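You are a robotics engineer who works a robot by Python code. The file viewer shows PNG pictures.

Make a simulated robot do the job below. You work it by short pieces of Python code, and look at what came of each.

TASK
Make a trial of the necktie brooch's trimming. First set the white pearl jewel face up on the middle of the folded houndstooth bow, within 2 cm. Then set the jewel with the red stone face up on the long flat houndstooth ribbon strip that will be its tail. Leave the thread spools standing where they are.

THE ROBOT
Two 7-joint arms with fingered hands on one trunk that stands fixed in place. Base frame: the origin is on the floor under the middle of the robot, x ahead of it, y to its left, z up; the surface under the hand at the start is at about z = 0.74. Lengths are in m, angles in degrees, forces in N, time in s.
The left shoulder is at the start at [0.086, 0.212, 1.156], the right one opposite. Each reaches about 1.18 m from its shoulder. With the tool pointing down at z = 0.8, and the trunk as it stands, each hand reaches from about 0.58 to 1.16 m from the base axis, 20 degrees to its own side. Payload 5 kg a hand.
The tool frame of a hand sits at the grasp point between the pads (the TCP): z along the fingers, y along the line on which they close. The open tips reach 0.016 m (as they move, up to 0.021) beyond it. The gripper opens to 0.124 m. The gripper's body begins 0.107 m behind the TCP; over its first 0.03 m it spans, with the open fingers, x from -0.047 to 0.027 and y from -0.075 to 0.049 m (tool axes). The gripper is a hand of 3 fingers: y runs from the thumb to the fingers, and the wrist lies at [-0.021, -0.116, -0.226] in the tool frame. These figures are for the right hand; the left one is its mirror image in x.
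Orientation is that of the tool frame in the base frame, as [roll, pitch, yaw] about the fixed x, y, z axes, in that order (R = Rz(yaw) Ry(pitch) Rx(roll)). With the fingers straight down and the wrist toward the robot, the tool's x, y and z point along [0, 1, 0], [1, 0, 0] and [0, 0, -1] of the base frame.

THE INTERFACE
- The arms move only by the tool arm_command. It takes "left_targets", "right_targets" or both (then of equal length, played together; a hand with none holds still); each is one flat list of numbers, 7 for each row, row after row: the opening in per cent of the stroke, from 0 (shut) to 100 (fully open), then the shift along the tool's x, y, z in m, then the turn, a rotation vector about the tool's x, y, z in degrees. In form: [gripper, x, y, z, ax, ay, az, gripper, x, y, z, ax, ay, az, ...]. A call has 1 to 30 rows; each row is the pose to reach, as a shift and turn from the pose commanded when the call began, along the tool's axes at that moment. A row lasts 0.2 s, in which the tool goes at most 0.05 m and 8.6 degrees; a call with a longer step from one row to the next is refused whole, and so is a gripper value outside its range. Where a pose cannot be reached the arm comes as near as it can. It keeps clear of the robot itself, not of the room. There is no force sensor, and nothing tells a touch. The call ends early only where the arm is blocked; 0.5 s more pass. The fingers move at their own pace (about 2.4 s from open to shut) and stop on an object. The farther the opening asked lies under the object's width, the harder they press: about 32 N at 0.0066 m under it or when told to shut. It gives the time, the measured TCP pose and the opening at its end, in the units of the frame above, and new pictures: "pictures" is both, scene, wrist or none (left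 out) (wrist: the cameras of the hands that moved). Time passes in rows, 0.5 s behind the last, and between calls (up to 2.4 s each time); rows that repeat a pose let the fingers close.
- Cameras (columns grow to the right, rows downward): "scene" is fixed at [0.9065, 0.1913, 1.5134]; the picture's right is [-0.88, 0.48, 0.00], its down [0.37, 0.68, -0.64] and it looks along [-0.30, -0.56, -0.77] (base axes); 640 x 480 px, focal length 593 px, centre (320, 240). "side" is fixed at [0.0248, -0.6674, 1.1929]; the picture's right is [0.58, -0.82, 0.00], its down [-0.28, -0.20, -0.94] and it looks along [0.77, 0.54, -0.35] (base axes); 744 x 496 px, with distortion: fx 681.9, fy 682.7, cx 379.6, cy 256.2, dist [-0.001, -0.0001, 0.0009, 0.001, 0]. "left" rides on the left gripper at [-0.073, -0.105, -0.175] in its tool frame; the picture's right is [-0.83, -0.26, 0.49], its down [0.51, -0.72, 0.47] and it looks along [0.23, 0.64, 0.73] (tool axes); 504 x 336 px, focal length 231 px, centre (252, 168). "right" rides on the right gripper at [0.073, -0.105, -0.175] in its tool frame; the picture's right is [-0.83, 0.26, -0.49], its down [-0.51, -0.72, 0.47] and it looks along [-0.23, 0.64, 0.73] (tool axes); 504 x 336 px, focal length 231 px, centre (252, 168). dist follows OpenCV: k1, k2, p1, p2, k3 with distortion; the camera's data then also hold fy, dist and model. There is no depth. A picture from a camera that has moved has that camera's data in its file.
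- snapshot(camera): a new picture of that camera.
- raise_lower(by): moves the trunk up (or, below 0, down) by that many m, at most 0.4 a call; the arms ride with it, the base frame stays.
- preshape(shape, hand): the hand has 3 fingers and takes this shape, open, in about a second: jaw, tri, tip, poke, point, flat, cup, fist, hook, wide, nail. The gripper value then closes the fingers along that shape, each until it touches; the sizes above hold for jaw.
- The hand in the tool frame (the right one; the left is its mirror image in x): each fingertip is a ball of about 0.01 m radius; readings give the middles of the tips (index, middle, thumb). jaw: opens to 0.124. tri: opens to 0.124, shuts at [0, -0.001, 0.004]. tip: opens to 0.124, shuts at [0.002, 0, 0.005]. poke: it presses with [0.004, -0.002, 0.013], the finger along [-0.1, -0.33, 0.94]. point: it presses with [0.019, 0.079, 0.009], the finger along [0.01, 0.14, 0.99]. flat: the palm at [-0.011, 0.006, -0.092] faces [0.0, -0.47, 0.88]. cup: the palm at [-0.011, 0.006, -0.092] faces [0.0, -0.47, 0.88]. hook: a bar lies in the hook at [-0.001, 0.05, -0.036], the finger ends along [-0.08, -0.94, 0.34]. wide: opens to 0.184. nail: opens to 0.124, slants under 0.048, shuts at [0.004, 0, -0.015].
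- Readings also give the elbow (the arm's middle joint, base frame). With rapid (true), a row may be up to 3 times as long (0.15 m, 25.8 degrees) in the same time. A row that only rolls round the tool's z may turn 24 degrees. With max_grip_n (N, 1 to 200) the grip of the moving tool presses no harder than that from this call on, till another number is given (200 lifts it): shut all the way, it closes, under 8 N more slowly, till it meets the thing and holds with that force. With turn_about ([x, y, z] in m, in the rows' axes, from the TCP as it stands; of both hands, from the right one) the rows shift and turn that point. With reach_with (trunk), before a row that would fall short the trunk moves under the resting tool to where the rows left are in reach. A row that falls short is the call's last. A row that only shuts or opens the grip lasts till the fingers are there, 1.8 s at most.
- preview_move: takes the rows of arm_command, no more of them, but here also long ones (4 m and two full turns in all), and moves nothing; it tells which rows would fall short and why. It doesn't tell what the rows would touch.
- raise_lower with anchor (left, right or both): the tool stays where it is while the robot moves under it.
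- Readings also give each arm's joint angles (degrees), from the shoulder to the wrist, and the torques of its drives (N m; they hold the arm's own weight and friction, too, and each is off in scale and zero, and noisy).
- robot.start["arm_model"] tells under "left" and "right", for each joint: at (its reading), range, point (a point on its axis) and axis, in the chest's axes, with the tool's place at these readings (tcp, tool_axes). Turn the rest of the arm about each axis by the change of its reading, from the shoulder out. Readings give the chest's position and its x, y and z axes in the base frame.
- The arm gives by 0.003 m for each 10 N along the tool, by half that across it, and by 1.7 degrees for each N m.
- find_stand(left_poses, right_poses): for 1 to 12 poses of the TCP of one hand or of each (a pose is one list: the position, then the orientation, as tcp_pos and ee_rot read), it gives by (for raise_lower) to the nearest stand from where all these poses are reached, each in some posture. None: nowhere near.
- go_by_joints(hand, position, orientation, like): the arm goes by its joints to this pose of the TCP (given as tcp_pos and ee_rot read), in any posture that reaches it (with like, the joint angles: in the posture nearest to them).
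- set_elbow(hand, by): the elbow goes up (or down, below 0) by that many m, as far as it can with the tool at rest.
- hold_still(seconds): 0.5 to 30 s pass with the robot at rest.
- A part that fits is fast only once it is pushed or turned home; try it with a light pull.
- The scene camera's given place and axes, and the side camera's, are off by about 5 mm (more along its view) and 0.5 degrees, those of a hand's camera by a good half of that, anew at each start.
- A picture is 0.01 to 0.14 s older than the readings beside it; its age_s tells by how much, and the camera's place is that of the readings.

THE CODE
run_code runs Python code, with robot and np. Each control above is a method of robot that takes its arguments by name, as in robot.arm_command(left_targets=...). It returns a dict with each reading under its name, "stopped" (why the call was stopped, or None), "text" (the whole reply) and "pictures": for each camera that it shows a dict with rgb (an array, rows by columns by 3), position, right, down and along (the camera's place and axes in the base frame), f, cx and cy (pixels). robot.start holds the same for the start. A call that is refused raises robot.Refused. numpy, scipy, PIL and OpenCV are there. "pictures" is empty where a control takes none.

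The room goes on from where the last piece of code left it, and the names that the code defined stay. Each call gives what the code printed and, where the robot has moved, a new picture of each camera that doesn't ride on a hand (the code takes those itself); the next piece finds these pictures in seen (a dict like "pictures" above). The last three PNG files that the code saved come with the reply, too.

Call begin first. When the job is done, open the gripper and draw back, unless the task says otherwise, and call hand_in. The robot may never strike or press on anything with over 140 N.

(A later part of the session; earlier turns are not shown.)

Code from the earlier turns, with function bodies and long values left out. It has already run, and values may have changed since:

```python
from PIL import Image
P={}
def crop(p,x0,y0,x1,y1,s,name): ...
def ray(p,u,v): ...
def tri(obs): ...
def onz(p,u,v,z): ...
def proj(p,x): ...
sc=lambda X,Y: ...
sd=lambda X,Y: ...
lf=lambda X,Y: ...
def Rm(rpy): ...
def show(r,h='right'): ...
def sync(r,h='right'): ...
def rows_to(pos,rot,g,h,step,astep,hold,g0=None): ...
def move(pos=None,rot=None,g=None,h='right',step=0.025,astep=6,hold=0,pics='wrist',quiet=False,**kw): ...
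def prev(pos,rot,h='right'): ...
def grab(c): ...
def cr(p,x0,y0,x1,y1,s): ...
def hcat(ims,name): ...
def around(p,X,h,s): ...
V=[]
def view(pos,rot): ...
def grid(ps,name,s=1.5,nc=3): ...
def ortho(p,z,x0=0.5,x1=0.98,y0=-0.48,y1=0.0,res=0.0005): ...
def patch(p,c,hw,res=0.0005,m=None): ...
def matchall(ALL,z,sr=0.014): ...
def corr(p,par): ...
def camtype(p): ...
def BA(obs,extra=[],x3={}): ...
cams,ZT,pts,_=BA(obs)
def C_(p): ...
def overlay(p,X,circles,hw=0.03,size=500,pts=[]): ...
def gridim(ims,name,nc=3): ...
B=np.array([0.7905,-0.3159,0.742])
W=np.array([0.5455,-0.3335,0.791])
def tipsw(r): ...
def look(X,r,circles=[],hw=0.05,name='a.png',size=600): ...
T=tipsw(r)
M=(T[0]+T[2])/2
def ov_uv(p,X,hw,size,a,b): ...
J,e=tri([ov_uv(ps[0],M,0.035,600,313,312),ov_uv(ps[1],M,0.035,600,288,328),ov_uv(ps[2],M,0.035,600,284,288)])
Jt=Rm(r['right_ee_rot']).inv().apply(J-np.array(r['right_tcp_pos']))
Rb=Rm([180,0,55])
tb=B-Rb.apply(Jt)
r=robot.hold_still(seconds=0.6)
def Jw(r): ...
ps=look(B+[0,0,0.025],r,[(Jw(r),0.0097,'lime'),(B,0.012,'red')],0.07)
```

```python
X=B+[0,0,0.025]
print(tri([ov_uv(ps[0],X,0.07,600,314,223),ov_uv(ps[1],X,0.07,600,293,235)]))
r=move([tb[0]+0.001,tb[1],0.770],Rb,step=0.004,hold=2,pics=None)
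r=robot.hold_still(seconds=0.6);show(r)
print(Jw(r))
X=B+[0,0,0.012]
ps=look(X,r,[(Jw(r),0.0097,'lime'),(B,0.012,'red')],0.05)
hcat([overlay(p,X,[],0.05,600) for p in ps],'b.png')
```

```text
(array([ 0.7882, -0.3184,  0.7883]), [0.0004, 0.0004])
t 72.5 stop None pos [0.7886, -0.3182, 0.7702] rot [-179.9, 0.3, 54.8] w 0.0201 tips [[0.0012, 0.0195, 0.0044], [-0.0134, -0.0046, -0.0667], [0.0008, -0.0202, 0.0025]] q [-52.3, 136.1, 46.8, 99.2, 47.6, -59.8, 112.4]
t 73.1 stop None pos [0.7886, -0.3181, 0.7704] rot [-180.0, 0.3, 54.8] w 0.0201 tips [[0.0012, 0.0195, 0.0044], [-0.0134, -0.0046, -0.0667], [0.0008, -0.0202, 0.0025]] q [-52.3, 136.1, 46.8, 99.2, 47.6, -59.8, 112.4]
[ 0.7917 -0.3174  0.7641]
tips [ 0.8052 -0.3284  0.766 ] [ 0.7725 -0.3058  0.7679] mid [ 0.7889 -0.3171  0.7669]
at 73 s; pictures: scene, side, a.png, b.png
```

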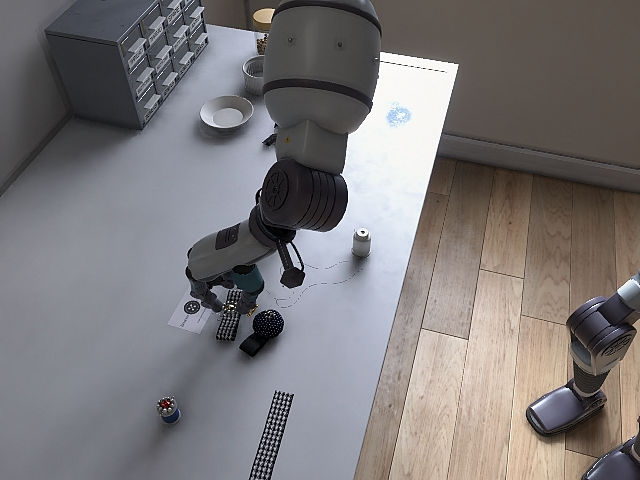

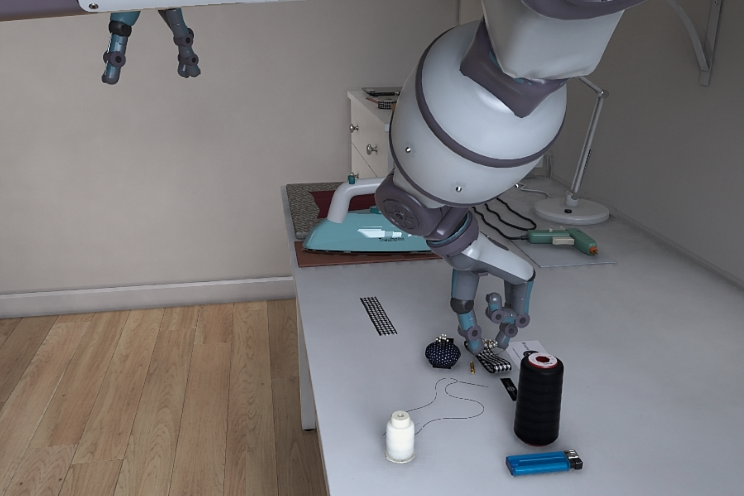

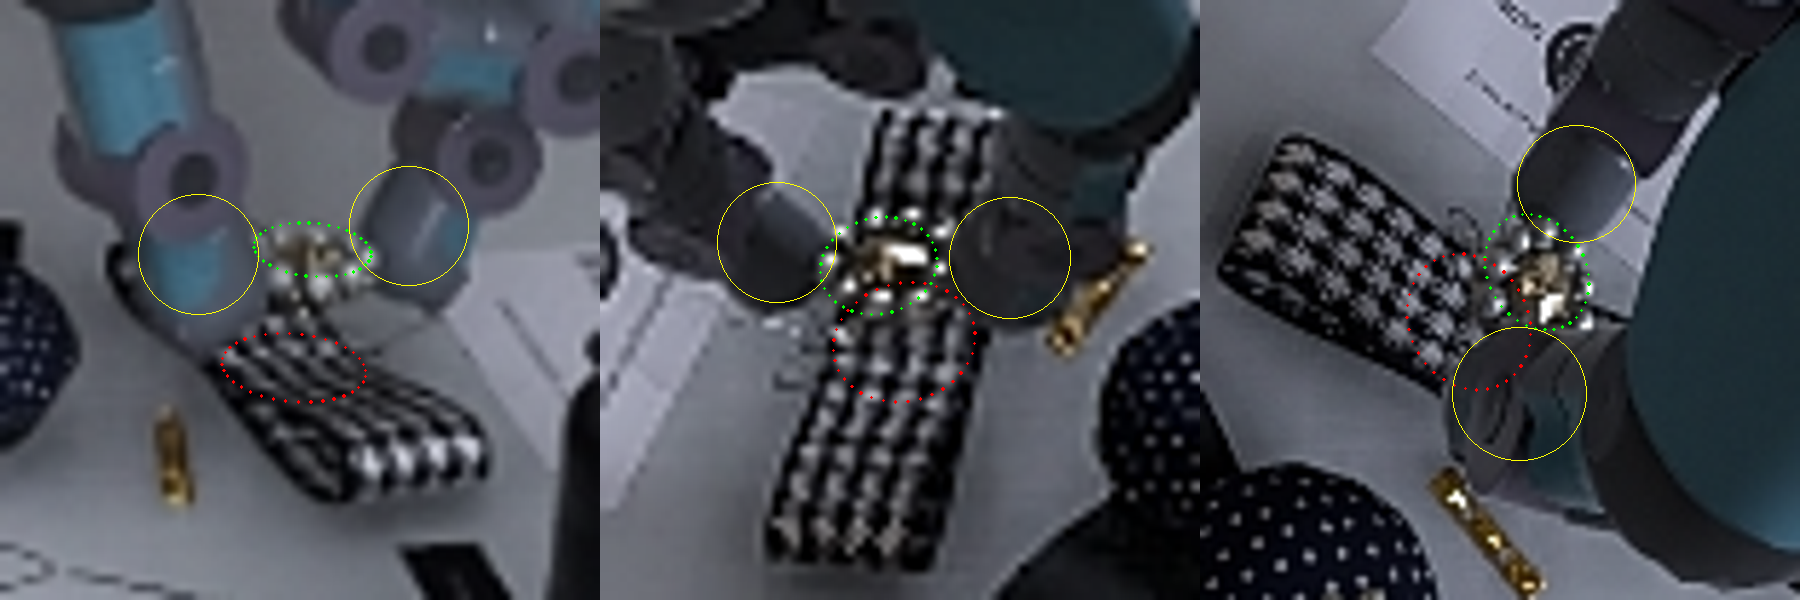

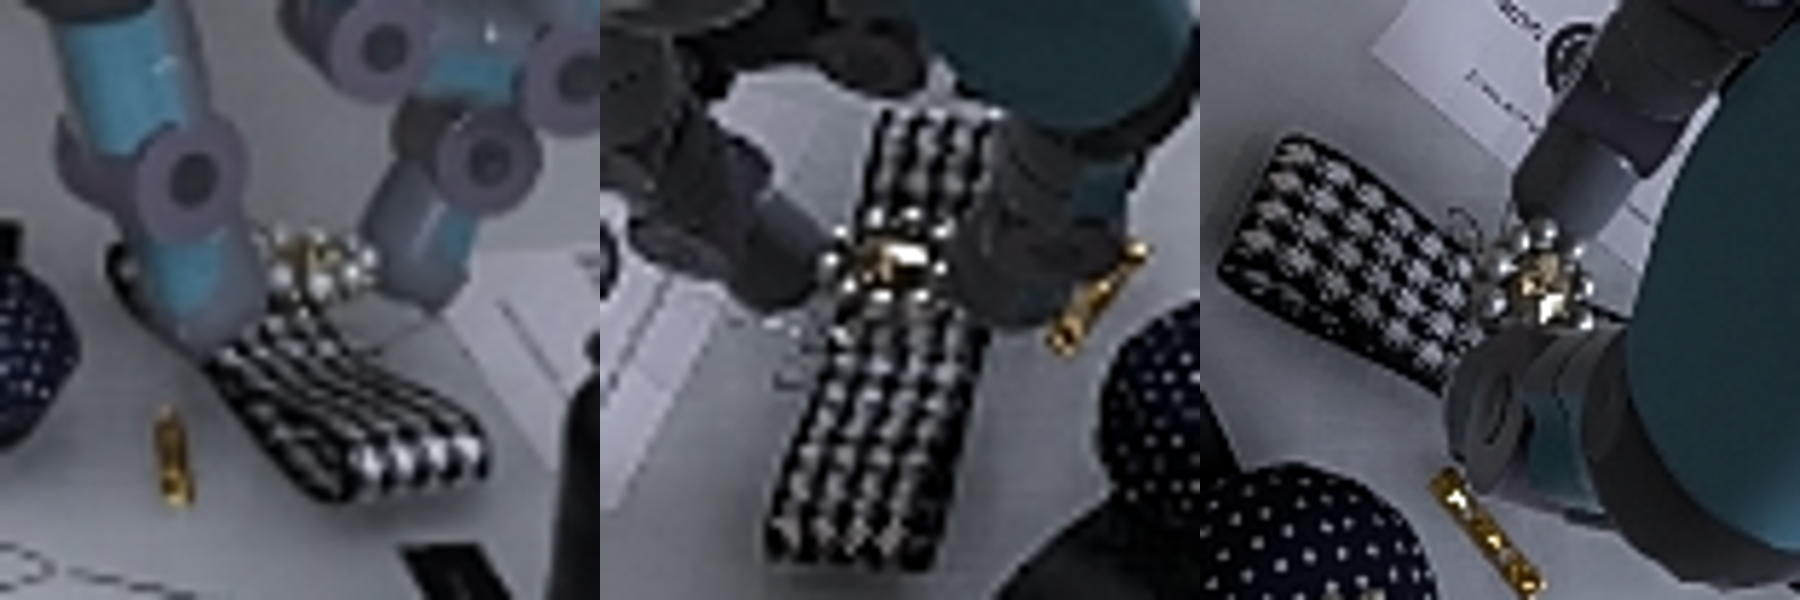

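```python
print(tri([ov_uv(ps[0],X,0.05,600,311,258),ov_uv(ps[1],X,0.05,600,288,256),ov_uv(ps[2],X,0.05,600,340,280)]))
tb2=np.array([tb[0]+0.001,tb[1]+0.0022])
for z in [0.763,0.759]:
    r=move([tb2[0],tb2[1],z],Rb,step=0.002,hold=2,pics=None);print(r['right_joint torques'])
X=B+[0,0,0.008]
ps=look(X,r,[(Jw(r),0.0097,'lime'),(B,0.012,'red')],0.05)
hcat([overlay(p,X,[],0.05,600) for p in ps],'b.png')
```

```text
(array([ 0.7899, -0.3181,  0.7636]), [0.0002, 0.0006, 0.0006])
t 74.4 stop None pos [0.789, -0.3154, 0.7616] rot [-180.0, 0.3, 54.8] w 0.0201 tips [[0.0012, 0.0195, 0.0044], [-0.0134, -0.0046, -0.0667], [0.0008, -0.0202, 0.0025]] q [-52.8, 136.5, 46.8, 98.8, 47.3, -59.7, 113.0]
[41.48, 2.97, 11.58, -3.56, -1.38, -0.43, 0.25]
t 75.5 stop None pos [0.7888, -0.3157, 0.759] rot [-180.0, 0.3, 54.8] w 0.0201 tips [[0.0012, 0.0195, 0.0044], [-0.0134, -0.0046, -0.0667], [0.0008, -0.0202, 0.0025]] q [-53.2, 136.7, 46.8, 98.6, 47.0, -59.4, 113.2]
[41.63, 2.94, 11.68, -3.46, -1.32, -0.47, 0.29]
tips [ 0.8054 -0.326   0.7546] [ 0.7727 -0.3034  0.7565] mid [ 0.7891 -0.3147  0.7555]
at 76 s; pictures: scene, side, a.png, b.png
```

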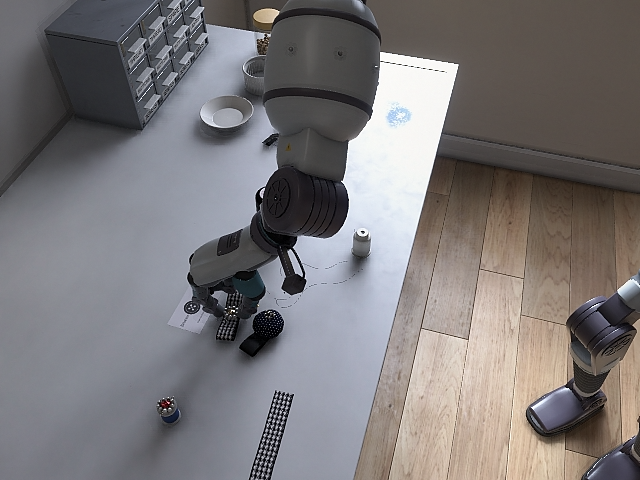

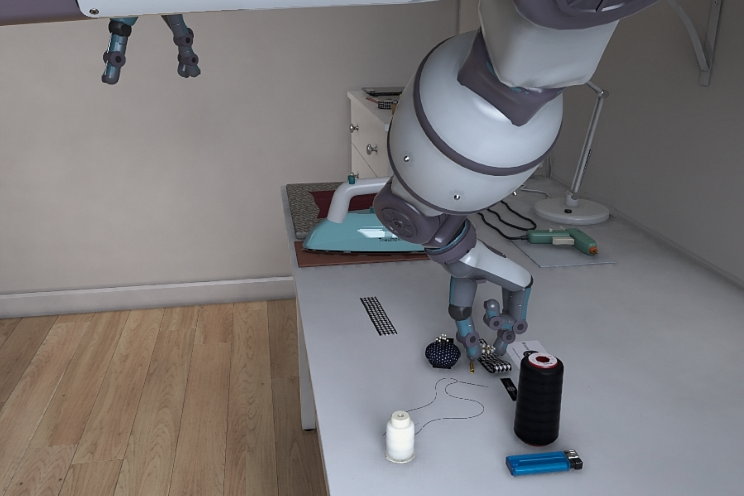

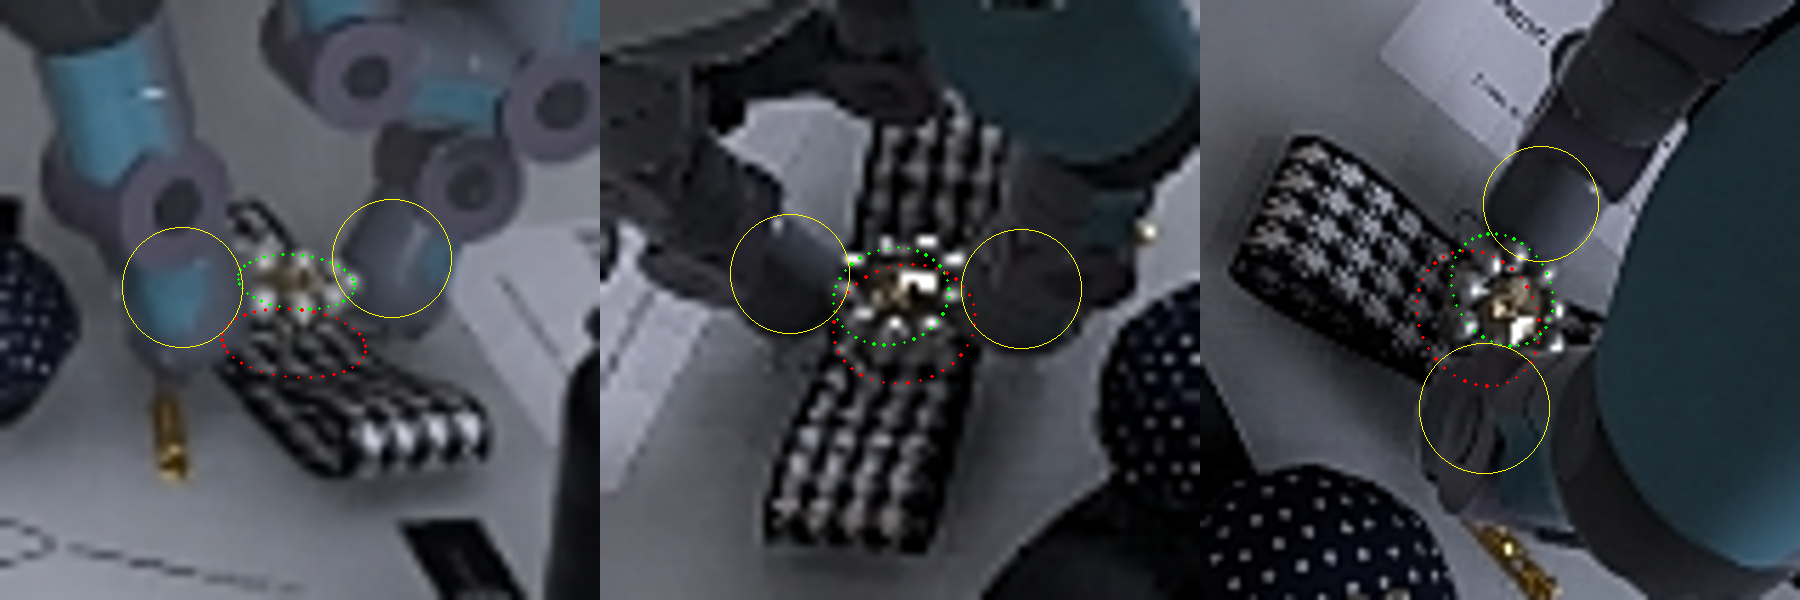

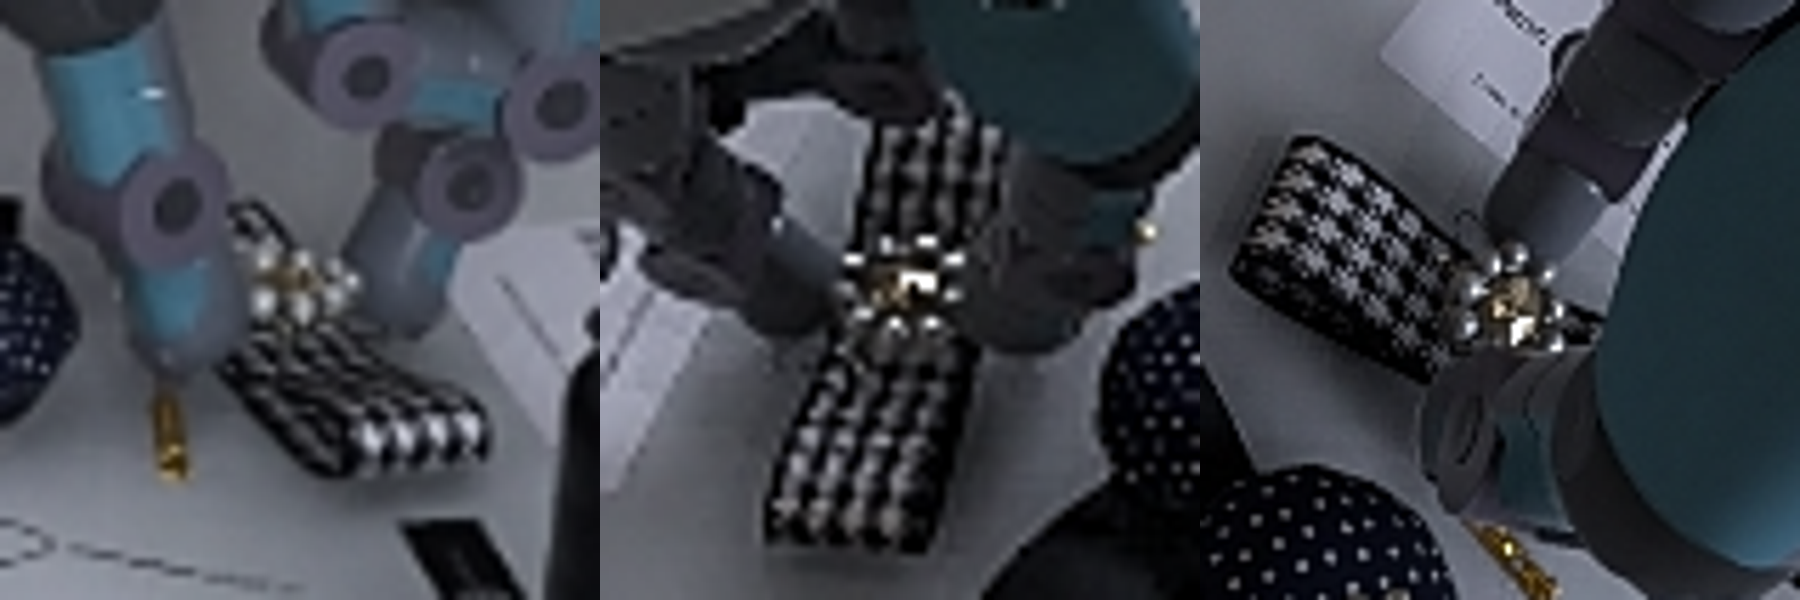

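```python
print(tri([ov_uv(ps[0],X,0.05,600,294,277),ov_uv(ps[1],X,0.05,600,302,283),ov_uv(ps[2],X,0.05,600,313,303)]))
t0=np.array(r['right_joint torques'])
for z in [0.758,0.757,0.756,0.755]:
    r=move([tb2[0],tb2[1],z],Rb,step=0.002,hold=1,pics=None);d=np.array(r['right_joint torques'])-t0;print(z,d)
    if abs(d[0])>1.2 or abs(d[4])>0.3 or abs(d[5])>0.3: break
ps=look(X,r,[(Jw(r),0.0097,'lime'),(B,0.012,'red')],0.05)
hcat([overlay(p,X,[],0.05,600) for p in ps],'b.png')
```

```text
(array([ 0.7894, -0.3154,  0.7544]), [0.0004, 0.0002, 0.0005])
t 76.2 stop None pos [0.7876, -0.316, 0.7595] rot [-180.0, 0.2, 54.8] w 0.0201 tips [[0.0012, 0.0195, 0.0044], [-0.0134, -0.0046, -0.0667], [0.0008, -0.0202, 0.0025]] q [-53.3, 136.7, 46.8, 98.5, 46.9, -59.4, 113.3]
0.758 [-0.46  0.77 -0.11  0.04 -0.07  0.02  0.02]
t 76.7 stop None pos [0.7885, -0.3178, 0.7573] rot [-180.0, 0.3, 54.8] w 0.0201 tips [[0.0012, 0.0195, 0.0044], [-0.0134, -0.0046, -0.0667], [0.0008, -0.0202, 0.0025]] q [-53.4, 136.6, 46.7, 98.5, 46.8, -59.3, 113.3]
0.757 [ 0.09  0.   -0.11  0.17 -0.06  0.08 -0.02]
t 77.4 stop None pos [0.7885, -0.3178, 0.7571] rot [-180.0, 0.2, 54.8] w 0.0201 tips [[0.0012, 0.0195, 0.0044], [-0.0134, -0.0046, -0.0667], [0.0008, -0.0202, 0.0025]] q [-53.4, 136.7, 46.7, 98.4, 46.7, -59.3, 113.4]
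0.756 [-2.33  0.96 -0.98  0.11  0.12  0.19  0.01]
tips [ 0.8051 -0.3281  0.7527] [ 0.7724 -0.3055  0.7546] mid [ 0.7888 -0.3168  0.7536]
at 78 s; pictures: scene, side, a.png, b.png
```

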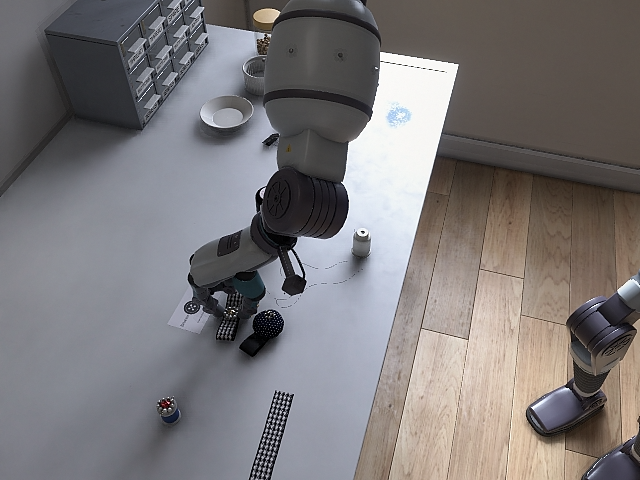

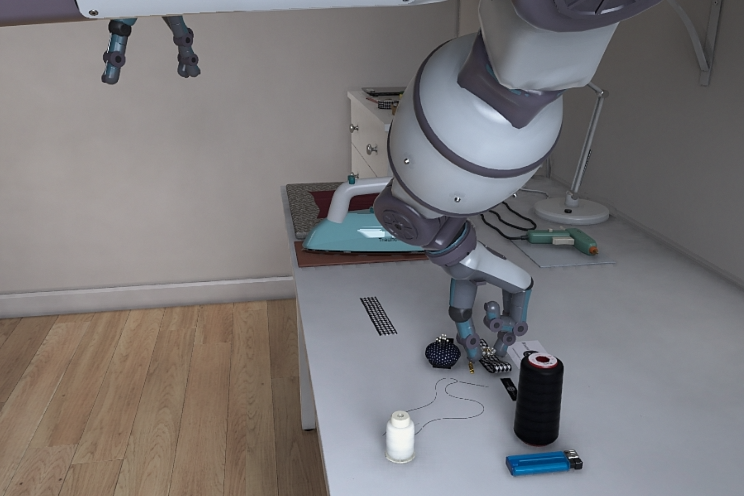

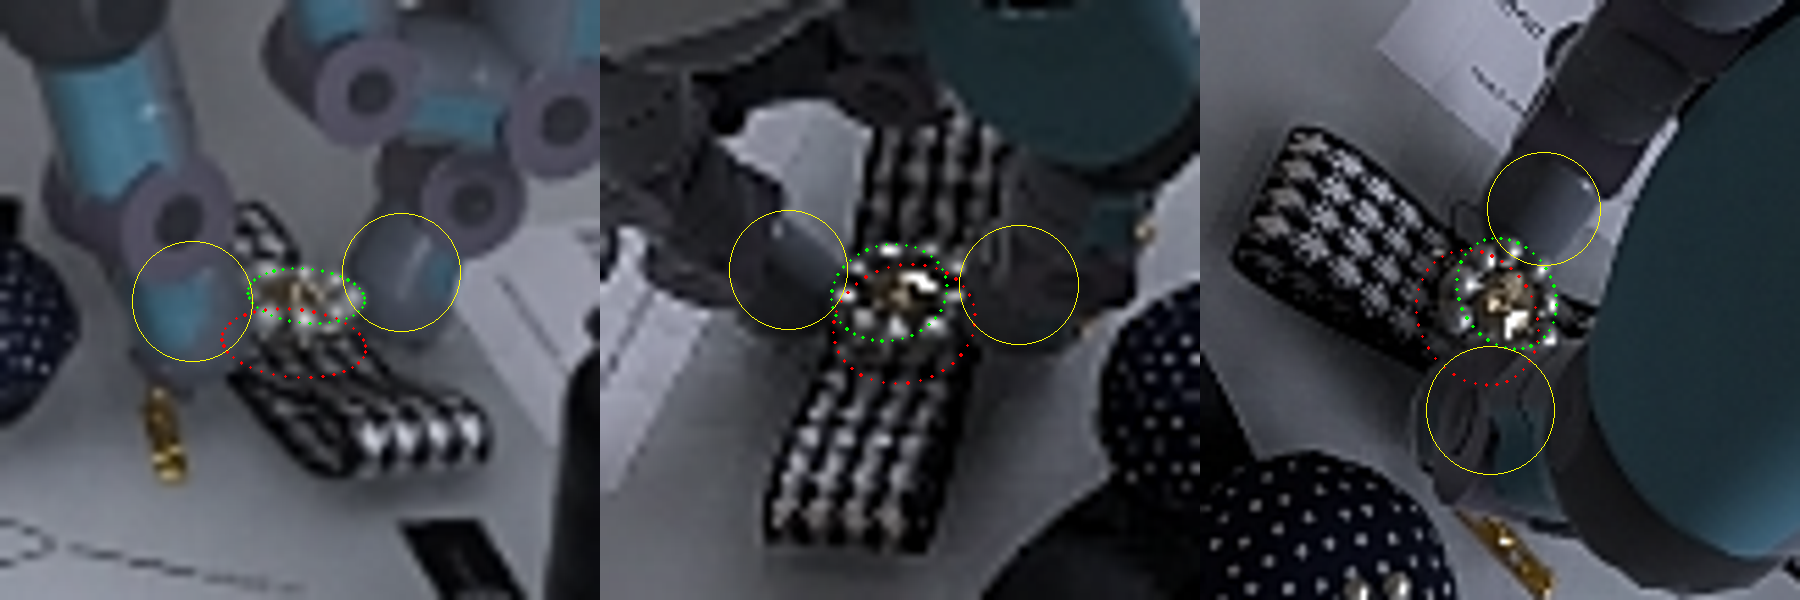

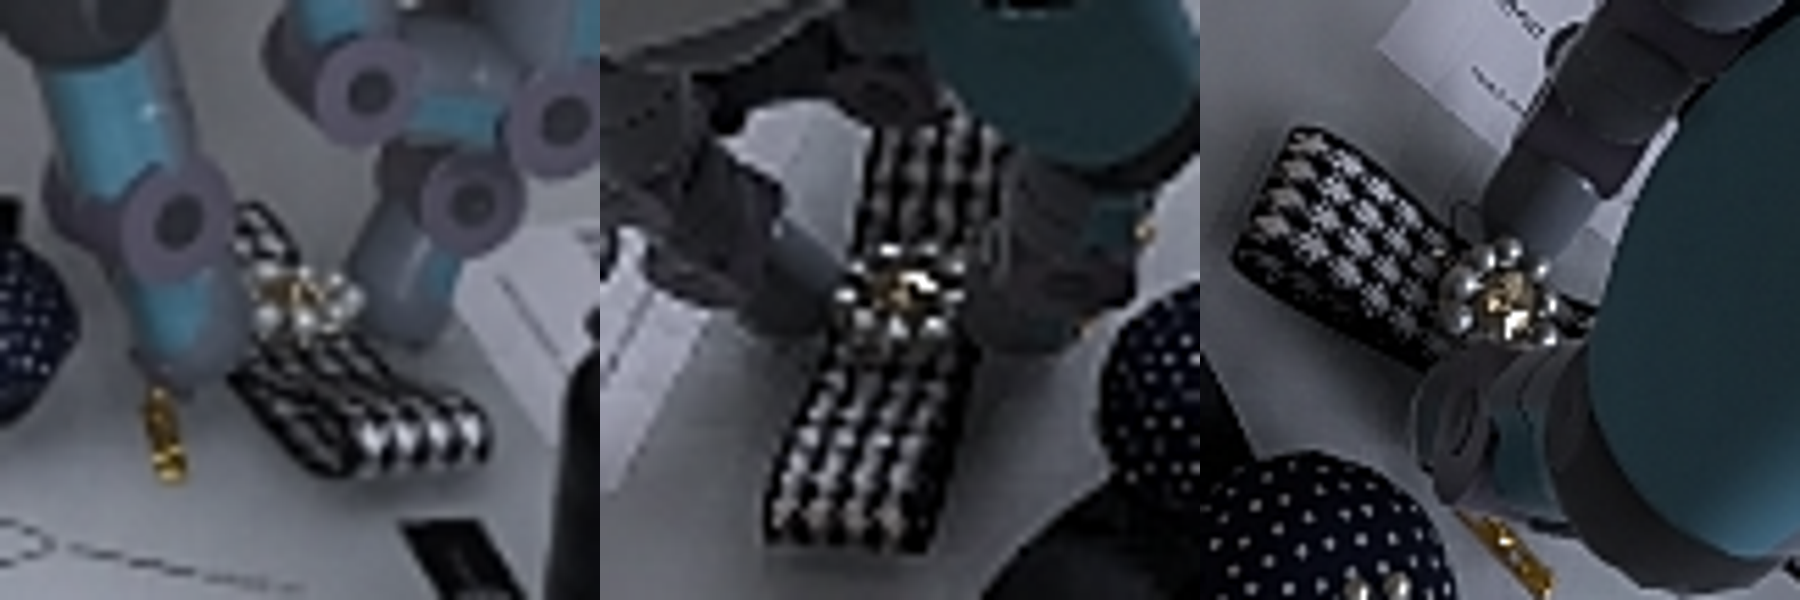

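```python
tb3=tb2+np.array([0.0012,-0.0002])
r=move([tb3[0],tb3[1],0.7572],Rb,step=0.002,hold=1,pics=None);print(np.array(r['right_joint torques'])-t0)
r=move(g=21,hold=5,pics=None)
r=robot.hold_still(seconds=1.0);show(r)
ps=look(X,r,[(B,0.012,'red')],0.05)
hcat([overlay(p,X,[],0.05,600) for p in ps],'b.png')
```

```text
t 78.0 stop None pos [0.7904, -0.3168, 0.7564] rot [-180.0, 0.3, 54.8] w 0.0201 tips [[0.0012, 0.0195, 0.0044], [-0.0134, -0.0046, -0.0667], [0.0008, -0.0202, 0.0025]] q [-53.4, 136.8, 46.7, 98.1, 46.9, -59.2, 113.2]
[-0.61  0.49 -0.12 -0.17  0.12  0.15 -0.06]
t 80.2 stop None pos [0.7904, -0.3168, 0.7566] rot [-180.0, 0.3, 54.8] w 0.024 tips [[0.0024, 0.0232, 0.0047], [-0.0134, -0.0046, -0.0667], [0.0, -0.0216, 0.0038]] q [-53.4, 136.8, 46.8, 98.1, 47.0, -59.2, 113.2]
t 81.2 stop None pos [0.7904, -0.3168, 0.7566] rot [-180.0, 0.3, 54.8] w 0.024 tips [[0.0024, 0.0232, 0.0047], [-0.0134, -0.0046, -0.0667], [0.0, -0.0216, 0.0038]] q [-53.4, 136.8, 46.8, 98.1, 47.0, -59.2, 113.2]
tips [ 0.8107 -0.3282  0.7519] [ 0.7727 -0.3044  0.7528] mid [ 0.7917 -0.3163  0.7523]
at 81 s; pictures: scene, side, a.png, b.png
```

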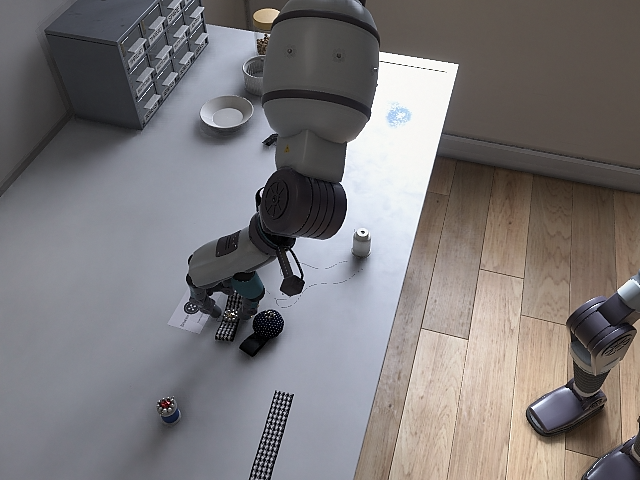

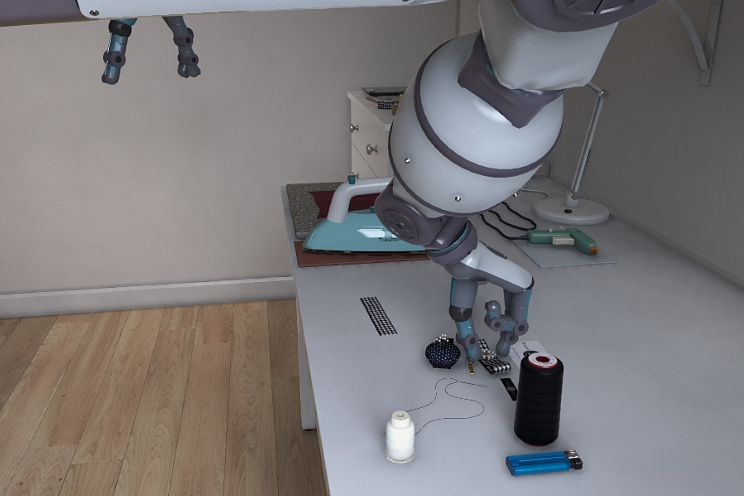

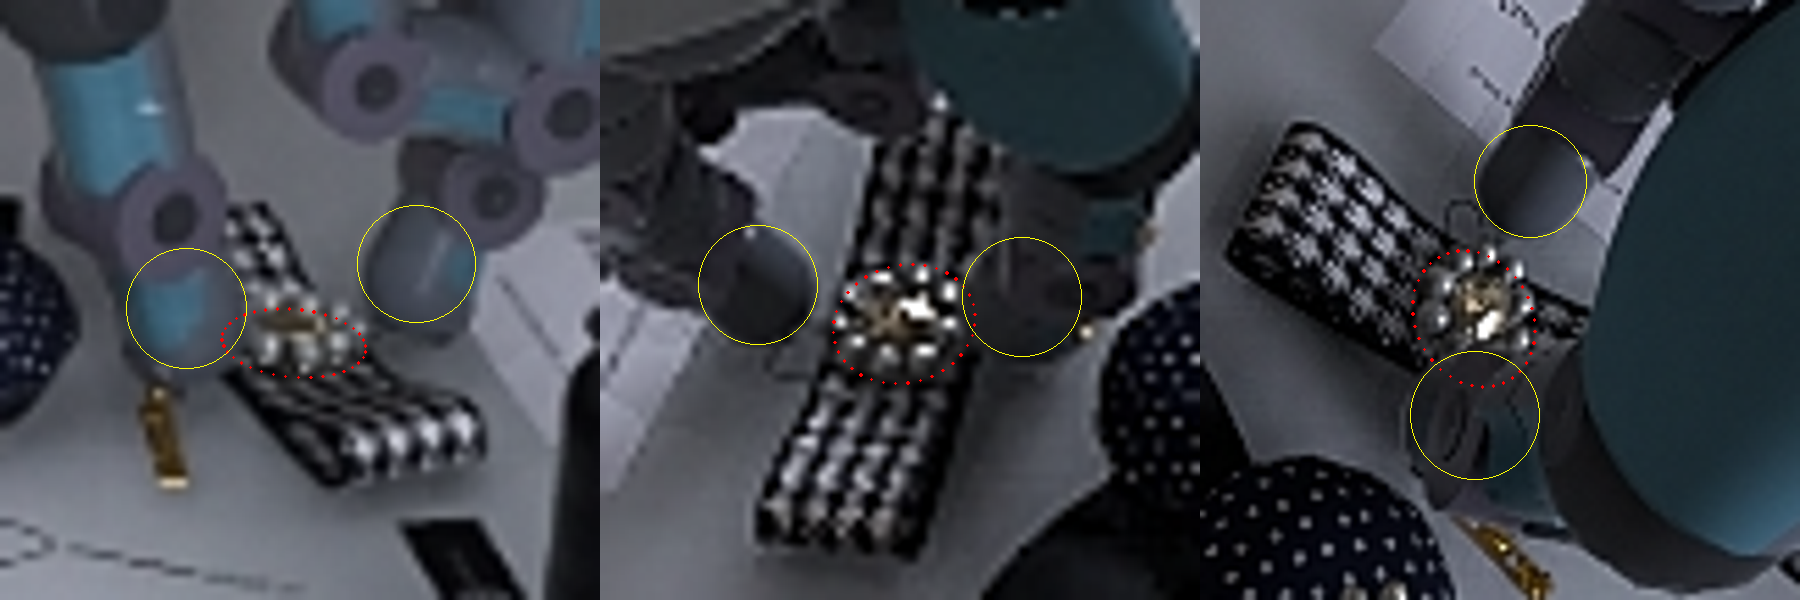

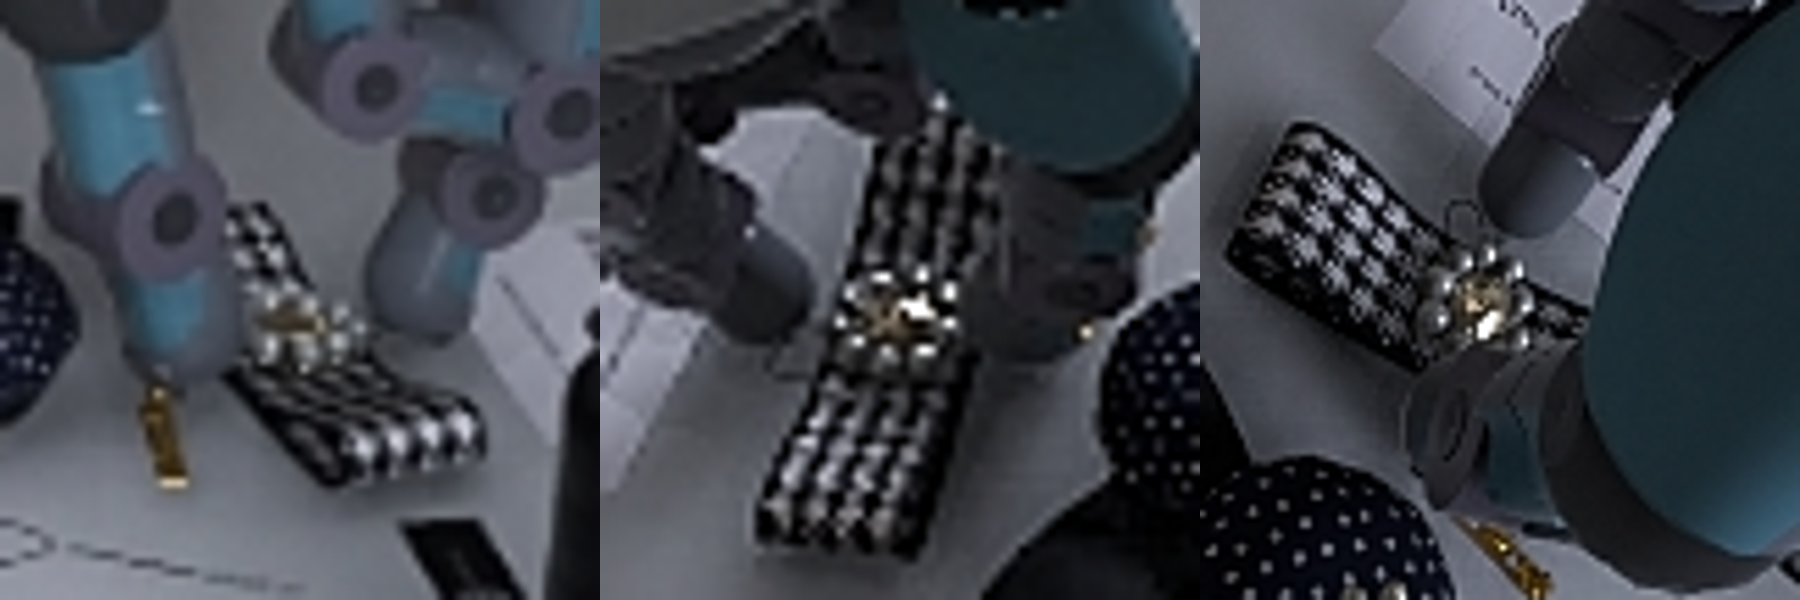

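```python
r=move([tb3[0],tb3[1],0.772],Rb,step=0.002,hold=0,pics=None)
r=move([tb3[0],tb3[1],0.82],Rb,step=0.01,hold=0,pics=None)
p=view([0.80,-0.35,0.85],[180,0,60])
ps=[grab('side'),grab('scene'),p]
gridim([overlay(q,B,[],0.06,600) for q in ps]+[overlay(q,B,[],0.06,600) for q in [P['side'],P['scene'],V[5]]],'a.png')
hcat([Image.fromarray(ortho(C_(q),0.742,0.70,0.87,-0.39,-0.21,0.00025)) for q in [V[5],p]],'b.png')
```

```text
t 83.1 stop None pos [0.7909, -0.3166, 0.7719] rot [-180.0, 0.2, 54.8] w 0.0255 tips [[0.0024, 0.0232, 0.0047], [-0.0123, -0.0041, -0.057], [-0.0003, -0.0243, 0.0047]] q [-52.0, 136.4, 46.8, 99.0, 48.0, -59.8, 112.4]
t 84.6 stop None pos [0.7904, -0.3154, 0.82] rot [-179.9, 0.3, 54.8] w 0.0255 tips [[0.0024, 0.0232, 0.0047], [-0.0123, -0.0041, -0.057], [-0.0003, -0.0243, 0.0047]] q [-47.5, 134.9, 47.1, 101.8, 51.3, -61.8, 109.6]
t 86.1 stop None pos [0.7994, -0.3521, 0.85] rot [-179.9, 0.3, 60.0] w 0.0255 tips [[0.0024, 0.0232, 0.0047], [-0.0123, -0.0041, -0.057], [-0.0003, -0.0243, 0.0047]] q [-43.8, 131.0, 45.8, 101.2, 52.7, -57.0, 100.1]
at 86 s; pictures: scene, side, a.png, b.png
```

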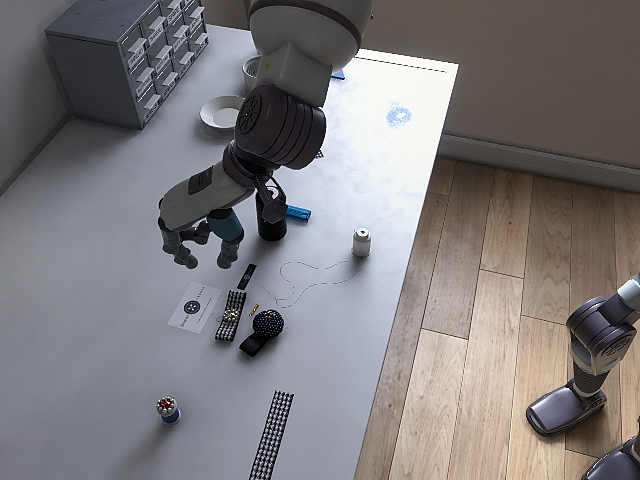

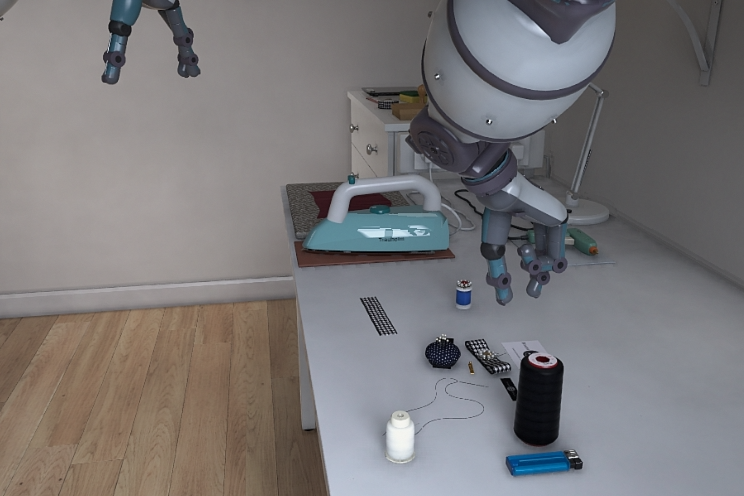

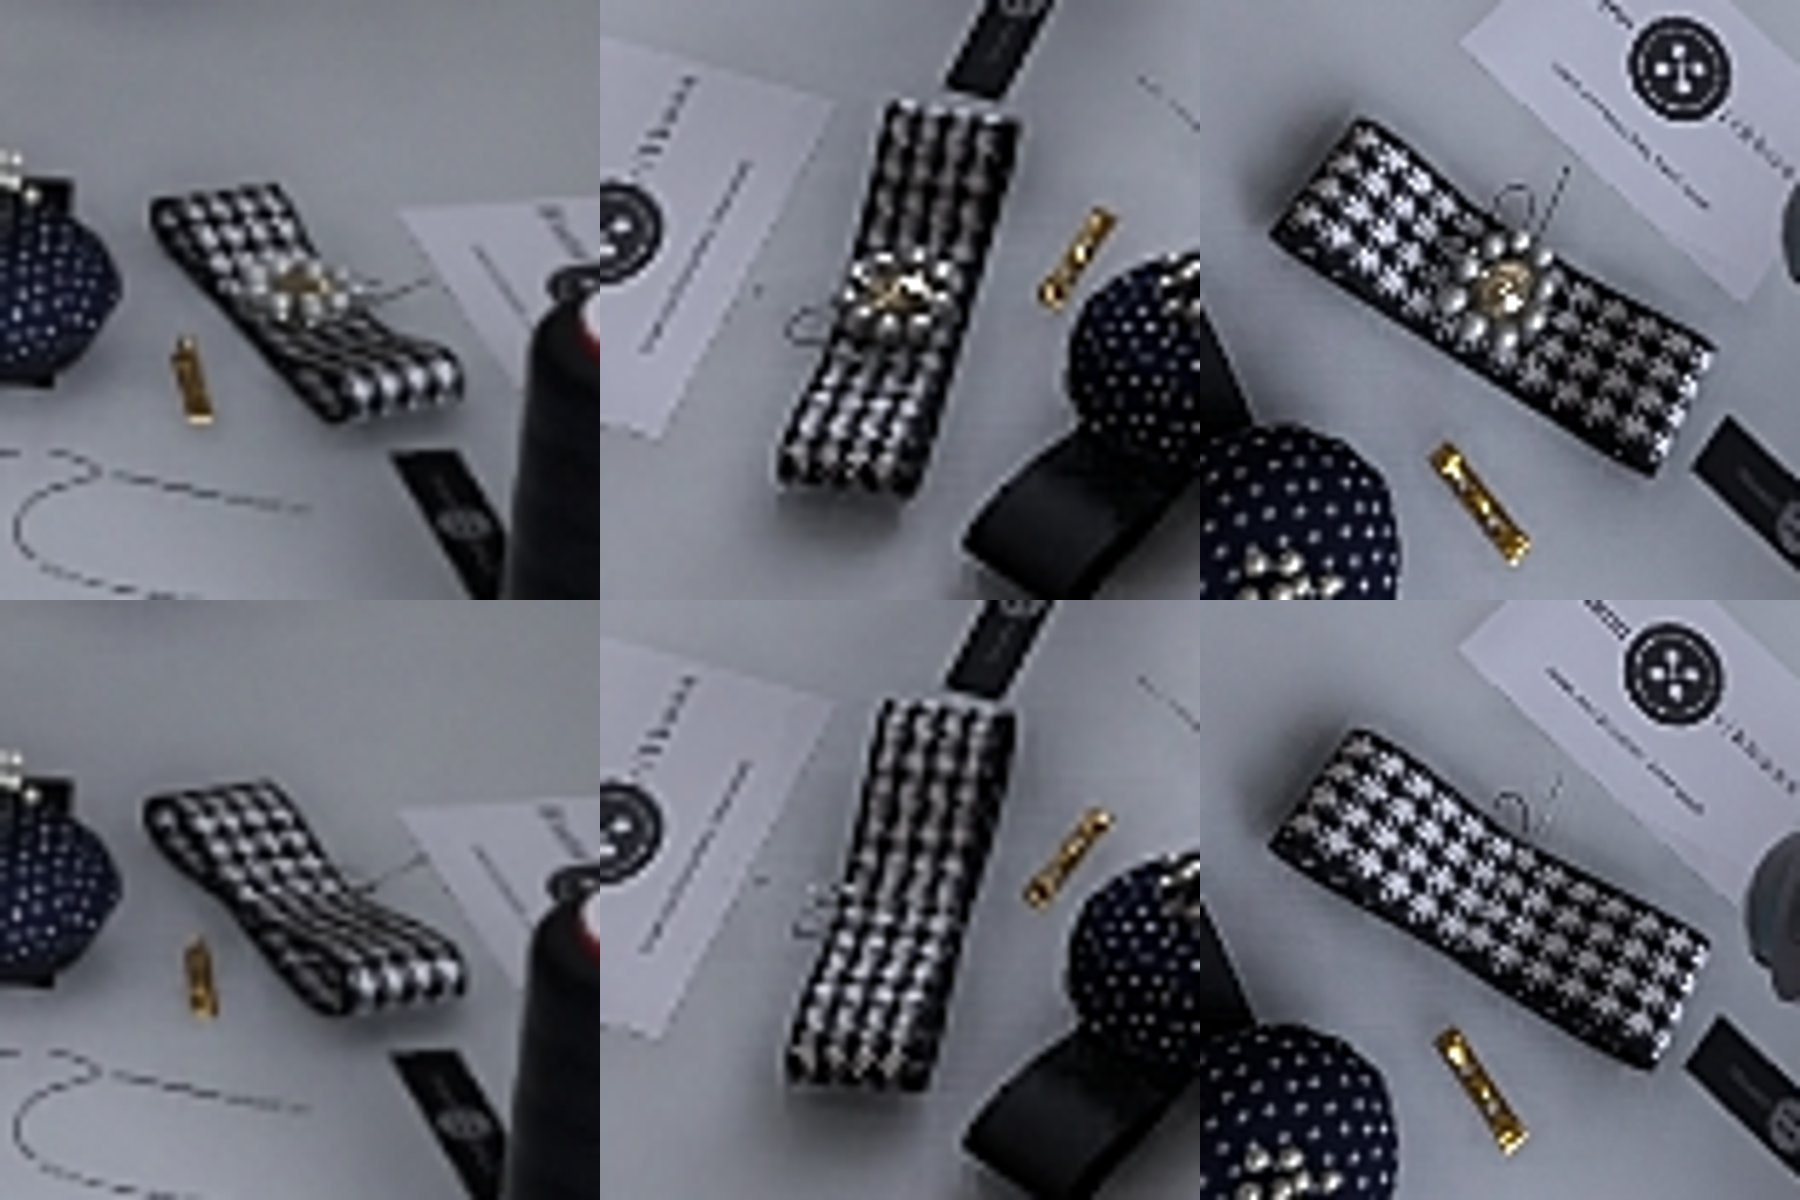

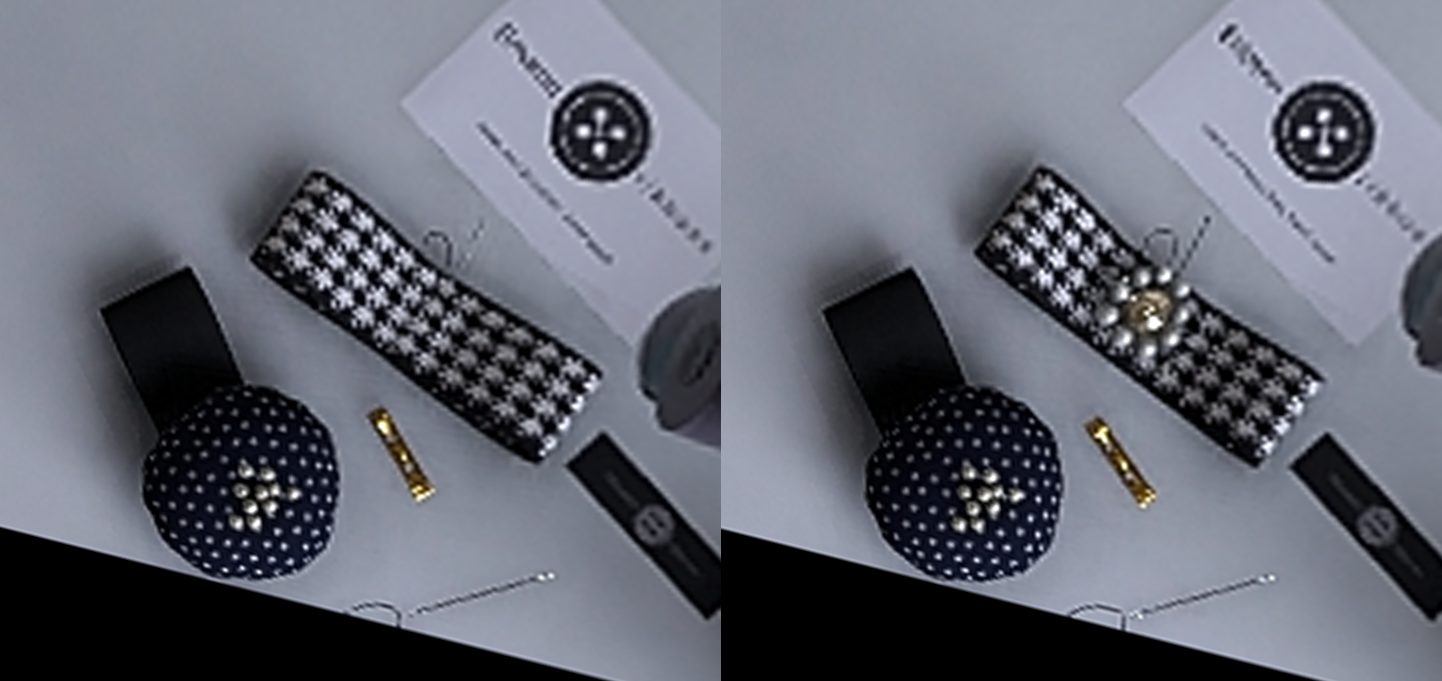

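```python
Xr=np.array([0.9265,-0.2056,0.7768])-[0,0,0.012]
for pp,a,b in [(V[6],(195,155),(325,315)),(P['scene'],(303,130),(190,295))]:
    A=onz(*ov_uv(pp,Xr,0.032,500,*a),0.7745);Bb=onz(*ov_uv(pp,Xr,0.032,500,*b),0.7745)
    print(A,Bb,(A+Bb)/2,np.degrees(np.arctan2(*(A-Bb)[[1,0]])))
hcat([Image.fromarray(ortho(C_(q),0.7775,0.9015,0.9515,-0.2306,-0.1806,0.0001)) for q in [V[6],V[7],P['scene']]],'a.png')
St=(pts['s1']+pts['s2'])/2;print(St)
prev([0.9265,-0.2056,0.787],[180,0,50])
prev([0.82,-0.112,0.757],[180,0,50])
```

```text
[ 0.9357 -0.1972  0.7745] [ 0.9147 -0.2122  0.7745] [ 0.9252 -0.2047  0.7745] 35.41702093807634
[ 0.9148 -0.212   0.7745] [ 0.9348 -0.1975  0.7745] [ 0.9248 -0.2047  0.7745] -144.07559945427283
[ 0.8201 -0.1121]
right hand would fall short: row 6 (row 6: joint 1, 2 at its end (1 is at the shoulder); short by 0.033 m and 2.0 degrees; another posture of the arm reaches the last pose; with reach_with the robot looks for a place from which the rows are in reach)
right fingertips at the last pose, as now bent (base frame): [[0.946, -0.22, 0.781], [0.915, -0.215, 0.843], [0.908, -0.192, 0.782]]
right hand would fall short: row 6, 7 (row 6: joint 1, 2 at its end (1 is at the shoulder); short by 0.016 m and 1.0 degrees; another posture of the arm reaches the last pose; with reach_with the robot looks for a place from which the rows are in reach)
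right fingertips at the last pose, as now bent (base frame): [[0.839, -0.127, 0.751], [0.809, -0.121, 0.813], [0.802, -0.098, 0.752]]
at 86 s; pictures: scene, side, a.png
```

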